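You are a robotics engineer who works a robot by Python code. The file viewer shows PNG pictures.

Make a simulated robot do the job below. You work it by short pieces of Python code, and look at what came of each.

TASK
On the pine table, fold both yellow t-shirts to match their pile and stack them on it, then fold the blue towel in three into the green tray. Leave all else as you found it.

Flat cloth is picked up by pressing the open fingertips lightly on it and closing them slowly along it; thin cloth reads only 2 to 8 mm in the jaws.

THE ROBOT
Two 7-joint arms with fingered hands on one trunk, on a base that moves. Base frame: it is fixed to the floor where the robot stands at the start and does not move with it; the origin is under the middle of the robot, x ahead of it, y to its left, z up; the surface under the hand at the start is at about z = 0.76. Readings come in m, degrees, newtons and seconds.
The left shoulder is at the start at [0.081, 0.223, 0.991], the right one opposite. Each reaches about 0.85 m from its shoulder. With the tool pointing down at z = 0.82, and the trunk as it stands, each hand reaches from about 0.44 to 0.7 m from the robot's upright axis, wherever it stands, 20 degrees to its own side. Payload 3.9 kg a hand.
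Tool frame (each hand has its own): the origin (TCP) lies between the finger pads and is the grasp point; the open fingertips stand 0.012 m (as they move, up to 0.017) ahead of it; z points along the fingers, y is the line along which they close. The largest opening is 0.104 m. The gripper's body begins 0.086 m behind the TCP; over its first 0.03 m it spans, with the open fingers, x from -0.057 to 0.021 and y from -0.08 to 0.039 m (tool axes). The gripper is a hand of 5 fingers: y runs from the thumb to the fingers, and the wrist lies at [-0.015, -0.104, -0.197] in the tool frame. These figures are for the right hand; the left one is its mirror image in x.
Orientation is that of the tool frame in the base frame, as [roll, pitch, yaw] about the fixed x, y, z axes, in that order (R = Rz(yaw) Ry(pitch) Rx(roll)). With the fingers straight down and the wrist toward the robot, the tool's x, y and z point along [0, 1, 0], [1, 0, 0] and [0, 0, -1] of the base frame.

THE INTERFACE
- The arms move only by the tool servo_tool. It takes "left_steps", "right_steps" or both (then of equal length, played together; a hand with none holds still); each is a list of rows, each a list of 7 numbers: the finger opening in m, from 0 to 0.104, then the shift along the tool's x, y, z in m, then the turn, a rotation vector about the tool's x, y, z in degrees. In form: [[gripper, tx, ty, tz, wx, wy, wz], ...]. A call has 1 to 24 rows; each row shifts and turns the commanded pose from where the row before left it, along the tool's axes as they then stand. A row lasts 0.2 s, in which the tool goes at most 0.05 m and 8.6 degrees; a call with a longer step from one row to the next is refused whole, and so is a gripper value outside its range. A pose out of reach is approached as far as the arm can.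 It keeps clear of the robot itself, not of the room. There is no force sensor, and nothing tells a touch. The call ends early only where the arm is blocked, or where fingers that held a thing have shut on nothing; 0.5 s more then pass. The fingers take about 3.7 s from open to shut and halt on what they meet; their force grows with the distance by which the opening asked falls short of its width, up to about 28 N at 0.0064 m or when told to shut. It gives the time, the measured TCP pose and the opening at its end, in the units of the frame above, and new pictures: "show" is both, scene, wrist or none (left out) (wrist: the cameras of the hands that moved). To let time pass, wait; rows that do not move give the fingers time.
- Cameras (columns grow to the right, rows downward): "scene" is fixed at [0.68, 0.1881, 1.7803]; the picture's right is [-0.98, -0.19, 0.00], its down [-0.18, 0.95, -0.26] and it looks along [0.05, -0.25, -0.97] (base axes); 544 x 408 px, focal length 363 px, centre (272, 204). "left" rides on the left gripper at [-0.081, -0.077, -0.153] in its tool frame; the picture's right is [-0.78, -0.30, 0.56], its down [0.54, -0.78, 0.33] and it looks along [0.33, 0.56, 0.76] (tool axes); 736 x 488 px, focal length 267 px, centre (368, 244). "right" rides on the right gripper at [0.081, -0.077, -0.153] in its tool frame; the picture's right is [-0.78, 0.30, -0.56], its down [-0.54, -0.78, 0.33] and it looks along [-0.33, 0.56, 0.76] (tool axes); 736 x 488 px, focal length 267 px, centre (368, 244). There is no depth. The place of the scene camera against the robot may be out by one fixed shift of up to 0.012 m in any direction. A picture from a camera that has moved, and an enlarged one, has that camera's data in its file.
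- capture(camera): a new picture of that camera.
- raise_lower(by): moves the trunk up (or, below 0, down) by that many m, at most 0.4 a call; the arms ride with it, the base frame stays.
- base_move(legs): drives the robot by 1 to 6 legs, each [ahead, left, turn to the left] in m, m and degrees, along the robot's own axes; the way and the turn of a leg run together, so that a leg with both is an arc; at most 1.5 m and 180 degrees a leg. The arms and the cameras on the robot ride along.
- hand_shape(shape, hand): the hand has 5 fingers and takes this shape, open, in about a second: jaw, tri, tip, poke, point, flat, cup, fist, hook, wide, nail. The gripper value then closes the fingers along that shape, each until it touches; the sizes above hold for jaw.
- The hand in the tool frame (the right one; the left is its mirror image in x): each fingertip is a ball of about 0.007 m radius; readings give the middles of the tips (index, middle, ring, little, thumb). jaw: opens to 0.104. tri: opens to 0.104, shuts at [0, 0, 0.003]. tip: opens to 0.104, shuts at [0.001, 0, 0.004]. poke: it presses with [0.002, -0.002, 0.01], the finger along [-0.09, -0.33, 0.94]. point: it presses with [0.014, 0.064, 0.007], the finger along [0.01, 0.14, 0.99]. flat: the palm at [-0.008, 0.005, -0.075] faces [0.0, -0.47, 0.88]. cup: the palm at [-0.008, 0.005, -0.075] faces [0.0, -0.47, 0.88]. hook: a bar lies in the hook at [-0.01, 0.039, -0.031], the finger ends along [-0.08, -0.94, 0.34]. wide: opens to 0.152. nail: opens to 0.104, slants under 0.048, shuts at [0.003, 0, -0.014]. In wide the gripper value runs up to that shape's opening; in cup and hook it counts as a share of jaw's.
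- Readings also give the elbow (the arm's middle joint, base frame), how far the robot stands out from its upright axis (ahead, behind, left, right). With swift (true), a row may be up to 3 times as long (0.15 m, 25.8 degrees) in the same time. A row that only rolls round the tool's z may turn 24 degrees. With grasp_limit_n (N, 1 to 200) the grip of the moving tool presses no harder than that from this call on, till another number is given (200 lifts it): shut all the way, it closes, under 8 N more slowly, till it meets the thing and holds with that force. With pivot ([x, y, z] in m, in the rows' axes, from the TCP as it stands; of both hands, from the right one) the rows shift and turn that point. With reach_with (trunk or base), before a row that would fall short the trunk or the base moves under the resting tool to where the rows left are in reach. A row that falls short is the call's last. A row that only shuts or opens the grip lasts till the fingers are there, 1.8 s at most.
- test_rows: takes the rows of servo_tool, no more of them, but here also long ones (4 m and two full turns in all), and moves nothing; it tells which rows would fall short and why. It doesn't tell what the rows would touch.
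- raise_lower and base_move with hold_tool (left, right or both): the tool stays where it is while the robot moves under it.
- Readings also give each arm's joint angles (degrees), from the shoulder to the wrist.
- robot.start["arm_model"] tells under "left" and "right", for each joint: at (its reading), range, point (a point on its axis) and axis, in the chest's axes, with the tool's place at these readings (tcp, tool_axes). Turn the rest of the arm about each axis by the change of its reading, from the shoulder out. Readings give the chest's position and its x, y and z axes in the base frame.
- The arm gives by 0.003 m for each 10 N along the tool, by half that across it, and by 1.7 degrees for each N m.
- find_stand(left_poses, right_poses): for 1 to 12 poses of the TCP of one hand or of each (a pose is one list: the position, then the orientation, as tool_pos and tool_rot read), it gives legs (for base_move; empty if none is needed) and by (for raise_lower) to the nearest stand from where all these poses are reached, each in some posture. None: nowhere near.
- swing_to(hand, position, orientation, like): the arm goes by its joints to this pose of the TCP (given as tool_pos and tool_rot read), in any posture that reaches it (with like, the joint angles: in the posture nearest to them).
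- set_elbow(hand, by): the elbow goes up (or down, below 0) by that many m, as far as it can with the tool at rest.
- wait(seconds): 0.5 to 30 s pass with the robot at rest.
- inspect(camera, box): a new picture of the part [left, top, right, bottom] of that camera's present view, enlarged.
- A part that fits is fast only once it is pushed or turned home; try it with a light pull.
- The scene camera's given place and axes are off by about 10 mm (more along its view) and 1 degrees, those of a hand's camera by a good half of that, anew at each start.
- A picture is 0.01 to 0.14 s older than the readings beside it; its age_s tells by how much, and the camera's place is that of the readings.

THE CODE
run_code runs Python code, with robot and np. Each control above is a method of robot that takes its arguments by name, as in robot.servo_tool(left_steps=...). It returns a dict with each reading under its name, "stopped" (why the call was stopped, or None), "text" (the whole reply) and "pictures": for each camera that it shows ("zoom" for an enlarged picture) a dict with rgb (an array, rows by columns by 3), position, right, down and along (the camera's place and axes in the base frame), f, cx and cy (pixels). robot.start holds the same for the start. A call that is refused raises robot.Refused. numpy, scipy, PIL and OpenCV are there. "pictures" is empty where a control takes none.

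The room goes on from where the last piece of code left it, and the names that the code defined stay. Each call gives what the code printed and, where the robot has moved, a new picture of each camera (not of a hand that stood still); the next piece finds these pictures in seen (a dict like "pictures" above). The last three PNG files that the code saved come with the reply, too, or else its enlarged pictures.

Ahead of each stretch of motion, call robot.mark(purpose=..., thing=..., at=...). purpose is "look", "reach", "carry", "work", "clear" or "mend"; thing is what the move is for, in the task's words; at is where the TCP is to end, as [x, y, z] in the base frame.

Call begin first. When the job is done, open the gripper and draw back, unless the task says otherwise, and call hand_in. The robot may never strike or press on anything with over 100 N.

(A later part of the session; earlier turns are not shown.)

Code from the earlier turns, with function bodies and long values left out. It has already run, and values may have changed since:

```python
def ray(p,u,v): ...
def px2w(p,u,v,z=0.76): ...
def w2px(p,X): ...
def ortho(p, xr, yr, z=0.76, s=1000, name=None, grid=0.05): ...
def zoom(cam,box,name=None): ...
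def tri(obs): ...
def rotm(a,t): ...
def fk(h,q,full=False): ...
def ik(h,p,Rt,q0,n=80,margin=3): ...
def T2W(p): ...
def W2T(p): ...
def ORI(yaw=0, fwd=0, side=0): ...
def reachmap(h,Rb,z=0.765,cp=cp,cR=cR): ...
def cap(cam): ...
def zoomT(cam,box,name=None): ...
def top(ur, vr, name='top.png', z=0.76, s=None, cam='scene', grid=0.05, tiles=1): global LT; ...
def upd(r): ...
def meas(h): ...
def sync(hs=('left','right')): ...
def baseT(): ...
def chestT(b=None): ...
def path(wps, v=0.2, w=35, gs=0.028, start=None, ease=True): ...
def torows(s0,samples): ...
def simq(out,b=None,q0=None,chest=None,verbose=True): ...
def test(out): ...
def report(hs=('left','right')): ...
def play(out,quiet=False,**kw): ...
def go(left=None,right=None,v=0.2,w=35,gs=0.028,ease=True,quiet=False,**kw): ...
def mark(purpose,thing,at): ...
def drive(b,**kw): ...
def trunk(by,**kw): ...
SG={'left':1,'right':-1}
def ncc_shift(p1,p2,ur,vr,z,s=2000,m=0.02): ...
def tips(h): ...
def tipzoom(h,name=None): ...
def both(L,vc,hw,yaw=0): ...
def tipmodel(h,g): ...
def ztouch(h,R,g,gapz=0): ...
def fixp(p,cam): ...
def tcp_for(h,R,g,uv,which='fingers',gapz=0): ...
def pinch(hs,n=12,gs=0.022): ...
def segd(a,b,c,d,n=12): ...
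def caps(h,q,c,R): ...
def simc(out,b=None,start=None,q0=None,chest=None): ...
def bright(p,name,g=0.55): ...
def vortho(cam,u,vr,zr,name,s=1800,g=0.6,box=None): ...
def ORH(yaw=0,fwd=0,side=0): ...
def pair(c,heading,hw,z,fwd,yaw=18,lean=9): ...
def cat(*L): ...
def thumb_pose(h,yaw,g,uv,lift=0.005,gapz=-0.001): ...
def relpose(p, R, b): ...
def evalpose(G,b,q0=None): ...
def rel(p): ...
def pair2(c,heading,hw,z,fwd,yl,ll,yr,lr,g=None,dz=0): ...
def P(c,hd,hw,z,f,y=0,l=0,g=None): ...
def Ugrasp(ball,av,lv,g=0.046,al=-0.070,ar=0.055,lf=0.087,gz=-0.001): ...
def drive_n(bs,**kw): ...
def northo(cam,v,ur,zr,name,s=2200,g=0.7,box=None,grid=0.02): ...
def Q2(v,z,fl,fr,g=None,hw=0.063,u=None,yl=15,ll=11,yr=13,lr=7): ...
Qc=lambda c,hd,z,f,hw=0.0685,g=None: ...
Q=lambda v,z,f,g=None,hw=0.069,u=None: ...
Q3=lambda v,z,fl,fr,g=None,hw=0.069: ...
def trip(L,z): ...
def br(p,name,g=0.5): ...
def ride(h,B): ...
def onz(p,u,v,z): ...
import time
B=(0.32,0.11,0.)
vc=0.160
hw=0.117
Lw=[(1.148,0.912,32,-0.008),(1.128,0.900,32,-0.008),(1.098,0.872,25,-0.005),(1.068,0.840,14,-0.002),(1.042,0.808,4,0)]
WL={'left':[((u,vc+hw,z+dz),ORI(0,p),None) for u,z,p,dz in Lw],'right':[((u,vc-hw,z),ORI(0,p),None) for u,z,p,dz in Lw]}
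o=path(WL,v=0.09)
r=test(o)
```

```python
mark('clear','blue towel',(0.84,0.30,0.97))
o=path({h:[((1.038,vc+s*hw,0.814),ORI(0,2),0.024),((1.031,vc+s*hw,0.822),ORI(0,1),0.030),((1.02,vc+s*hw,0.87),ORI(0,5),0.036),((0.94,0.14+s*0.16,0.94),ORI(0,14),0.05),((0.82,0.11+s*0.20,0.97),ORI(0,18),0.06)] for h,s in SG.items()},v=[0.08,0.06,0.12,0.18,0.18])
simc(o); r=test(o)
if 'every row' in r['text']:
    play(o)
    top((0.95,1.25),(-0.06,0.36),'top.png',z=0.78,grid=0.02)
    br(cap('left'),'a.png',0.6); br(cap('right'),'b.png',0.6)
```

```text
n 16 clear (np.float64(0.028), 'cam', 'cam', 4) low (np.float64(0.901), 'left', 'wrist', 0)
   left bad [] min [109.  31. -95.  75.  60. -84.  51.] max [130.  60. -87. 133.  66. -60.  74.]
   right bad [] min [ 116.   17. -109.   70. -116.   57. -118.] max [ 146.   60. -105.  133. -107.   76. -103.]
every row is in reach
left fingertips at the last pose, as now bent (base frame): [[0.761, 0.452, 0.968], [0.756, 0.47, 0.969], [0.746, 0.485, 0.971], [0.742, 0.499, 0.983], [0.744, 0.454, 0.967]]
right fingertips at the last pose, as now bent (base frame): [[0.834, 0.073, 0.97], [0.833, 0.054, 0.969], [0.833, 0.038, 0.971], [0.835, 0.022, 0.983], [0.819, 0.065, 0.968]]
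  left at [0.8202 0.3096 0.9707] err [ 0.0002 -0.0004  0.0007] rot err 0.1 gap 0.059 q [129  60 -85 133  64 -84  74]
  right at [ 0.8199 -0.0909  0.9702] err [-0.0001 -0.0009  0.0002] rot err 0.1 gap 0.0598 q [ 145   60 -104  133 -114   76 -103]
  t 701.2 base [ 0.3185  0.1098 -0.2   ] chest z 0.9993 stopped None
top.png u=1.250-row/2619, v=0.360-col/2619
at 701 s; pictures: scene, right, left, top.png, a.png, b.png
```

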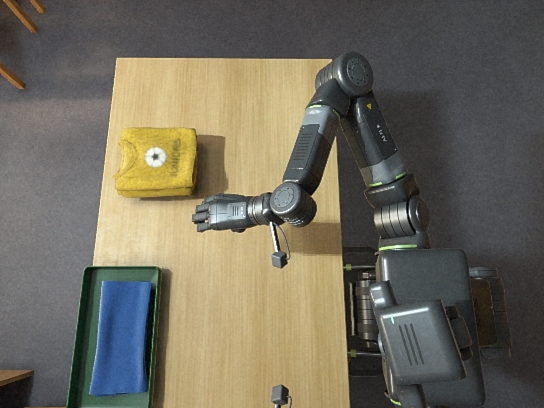

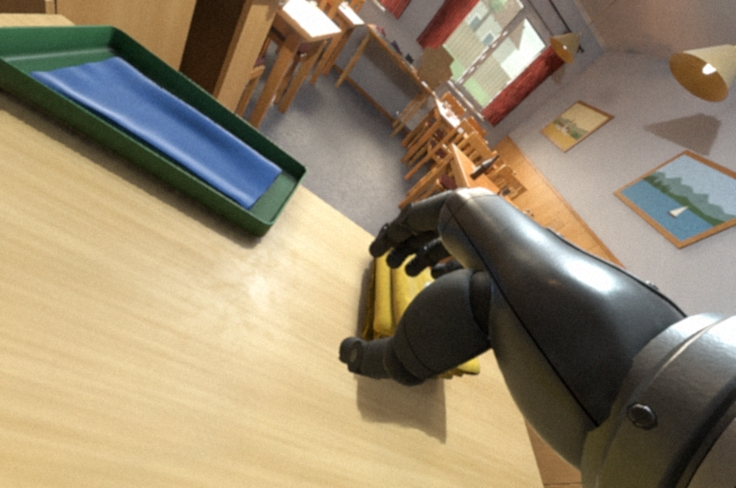

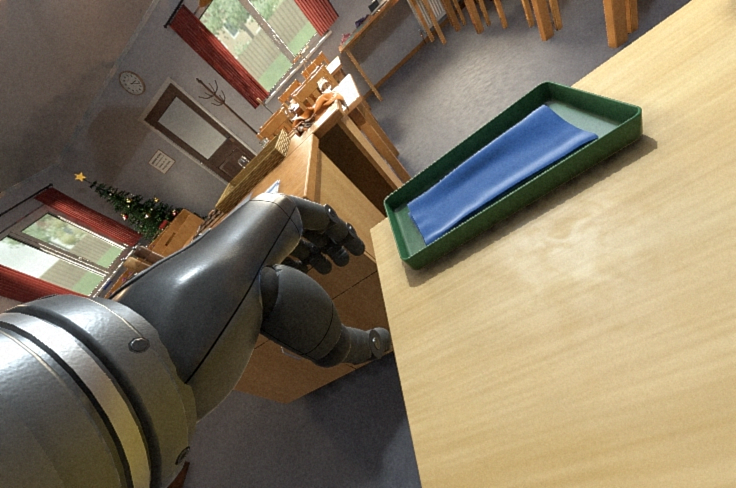

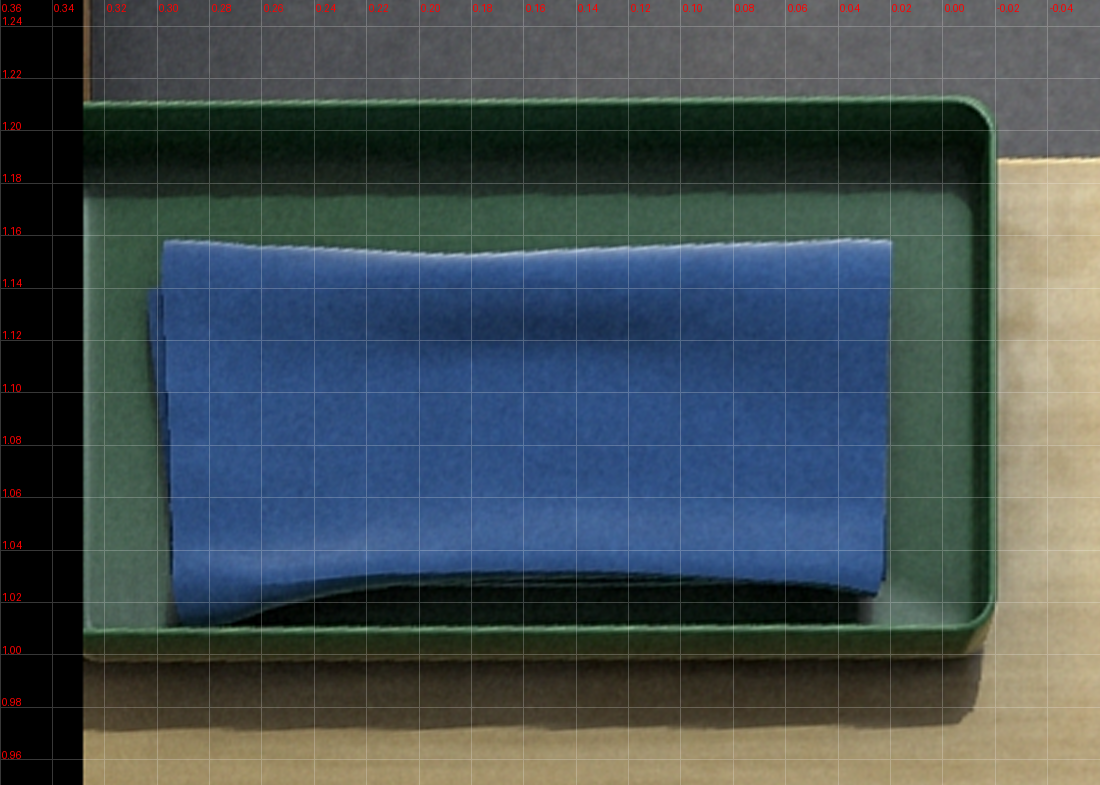

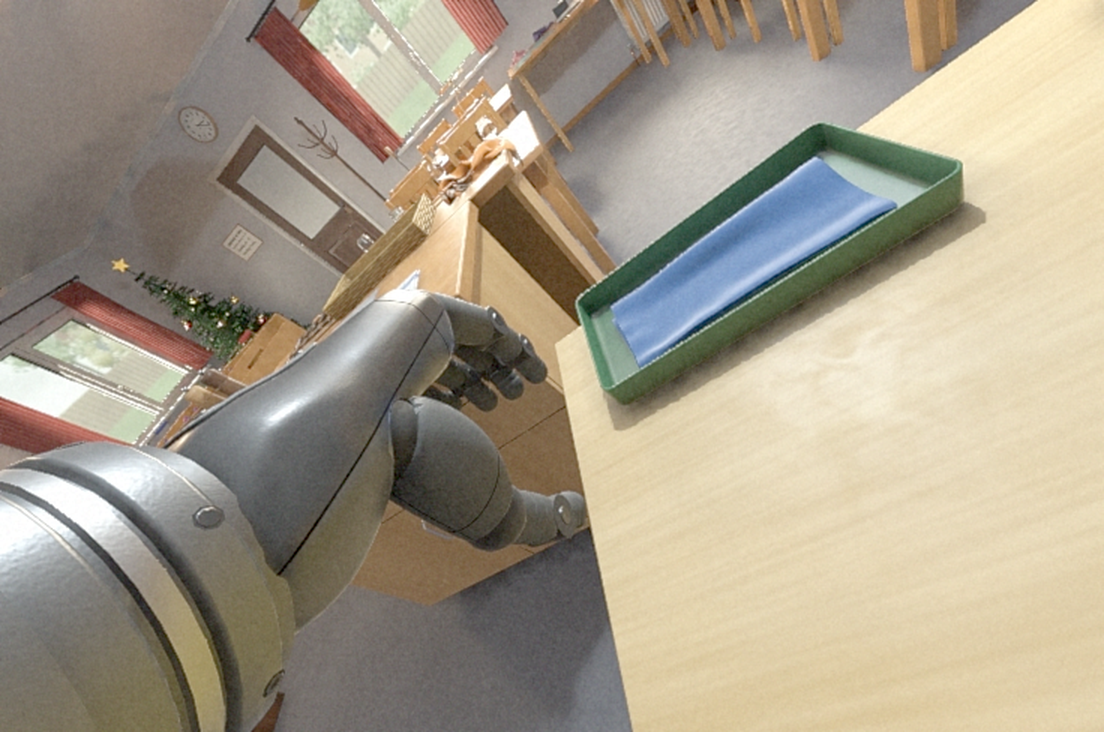

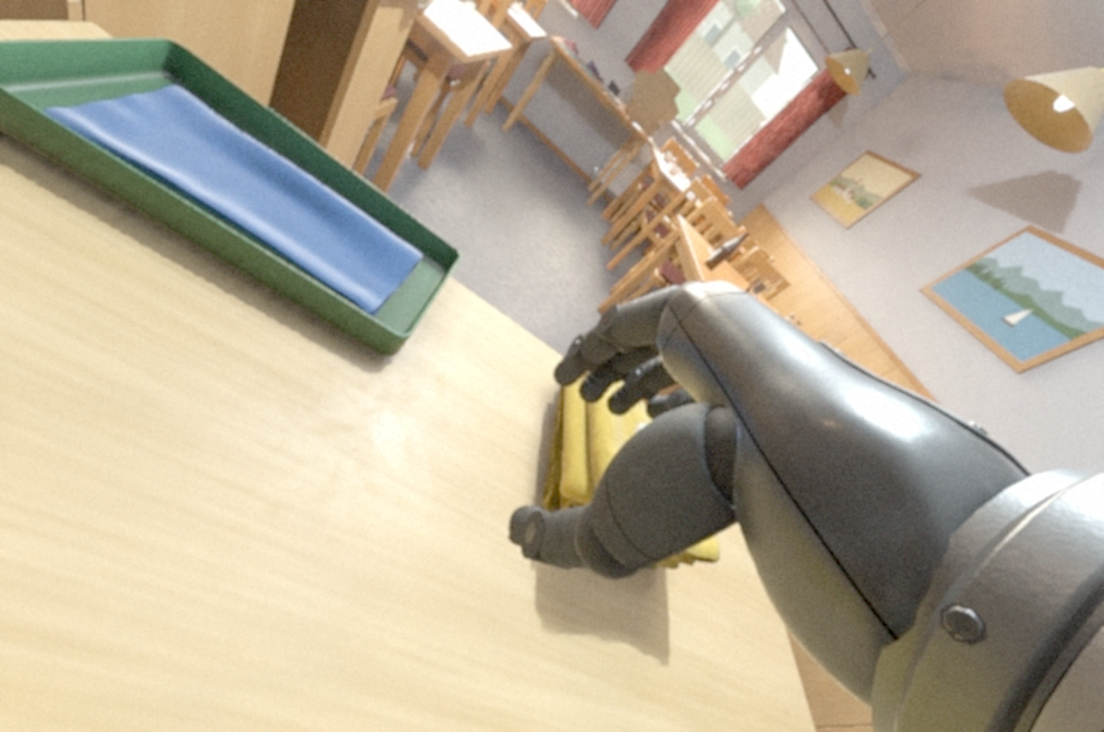

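```python
time.sleep(2)
br(zoomT('left',[380,70,650,280]),'a.png',0.65)
br(zoomT('right',[0,20,320,240]),'b.png',0.65)
cap('scene'); top((0.50,1.25),(-0.68,0.34),'top.png',z=0.78,grid=0,tiles=2); report()
```

```text
top.png u=1.250-row/1078, v=0.340-col/1078
  left at [0.8202 0.3096 0.9707] err [ 0.0002 -0.0004  0.0007] rot err 0.1 gap 0.059 q [129  60 -85 133  64 -84  74]
  right at [ 0.8199 -0.0909  0.9702] err [-0.0001 -0.0009  0.0002] rot err 0.1 gap 0.0598 q [ 145   60 -104  133 -114   76 -103]
  t 701.2 base [ 0.3185  0.1098 -0.2   ] chest z 0.9993 stopped None
at 701 s; pictures: a.png, b.png, top.png
```

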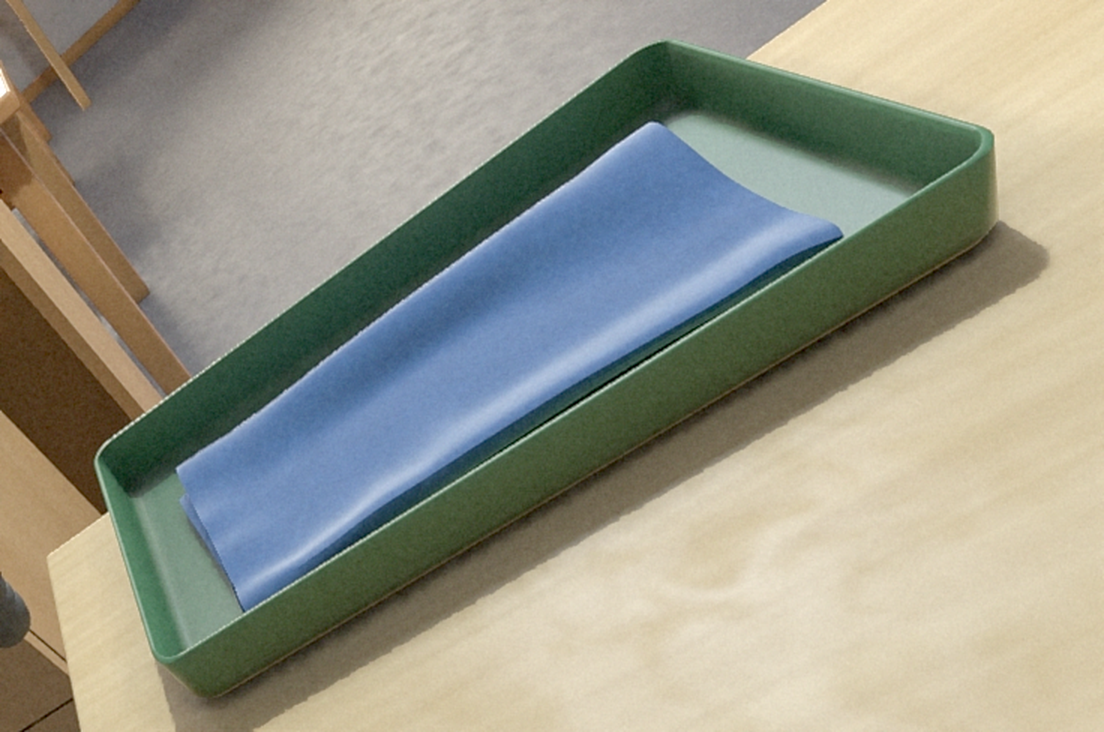

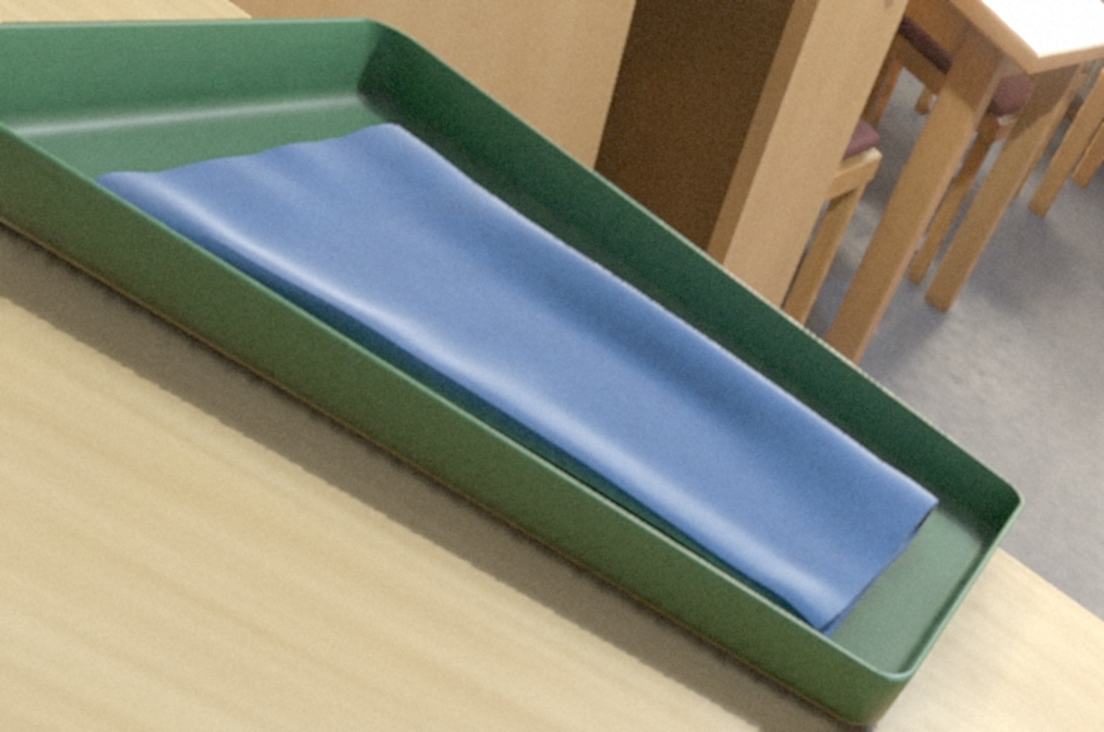

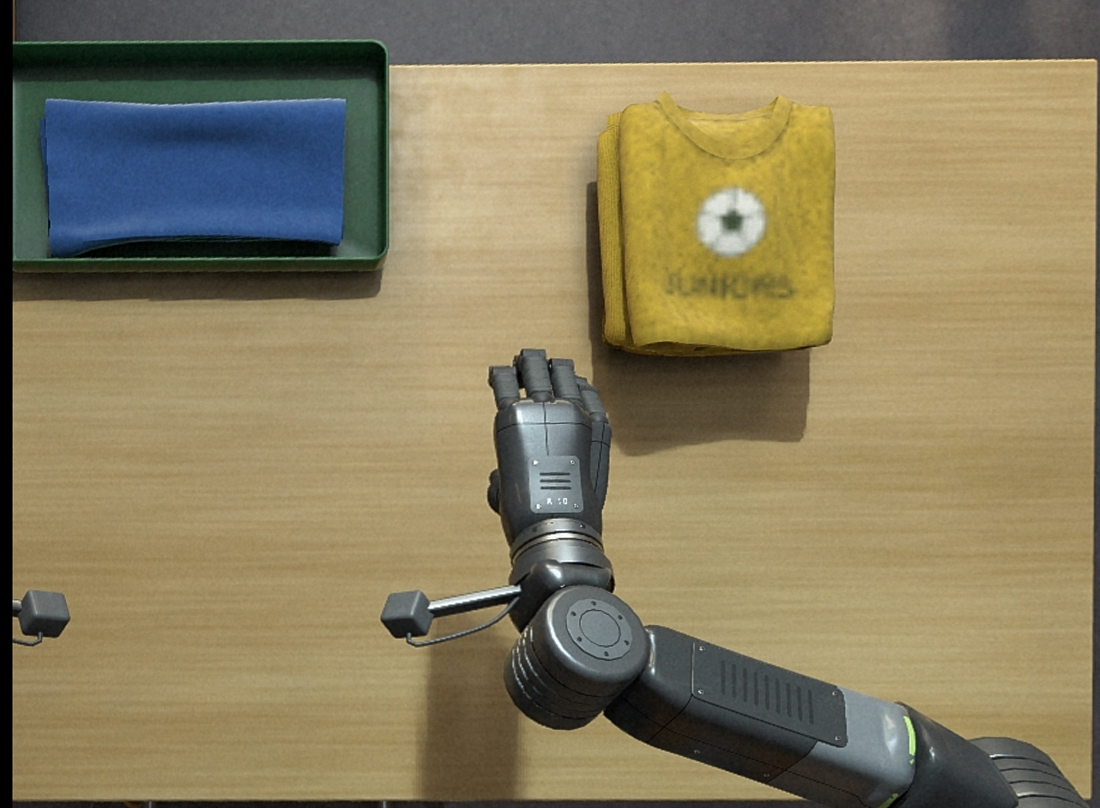

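Request:
hand_in()

```text
Handed in.
```

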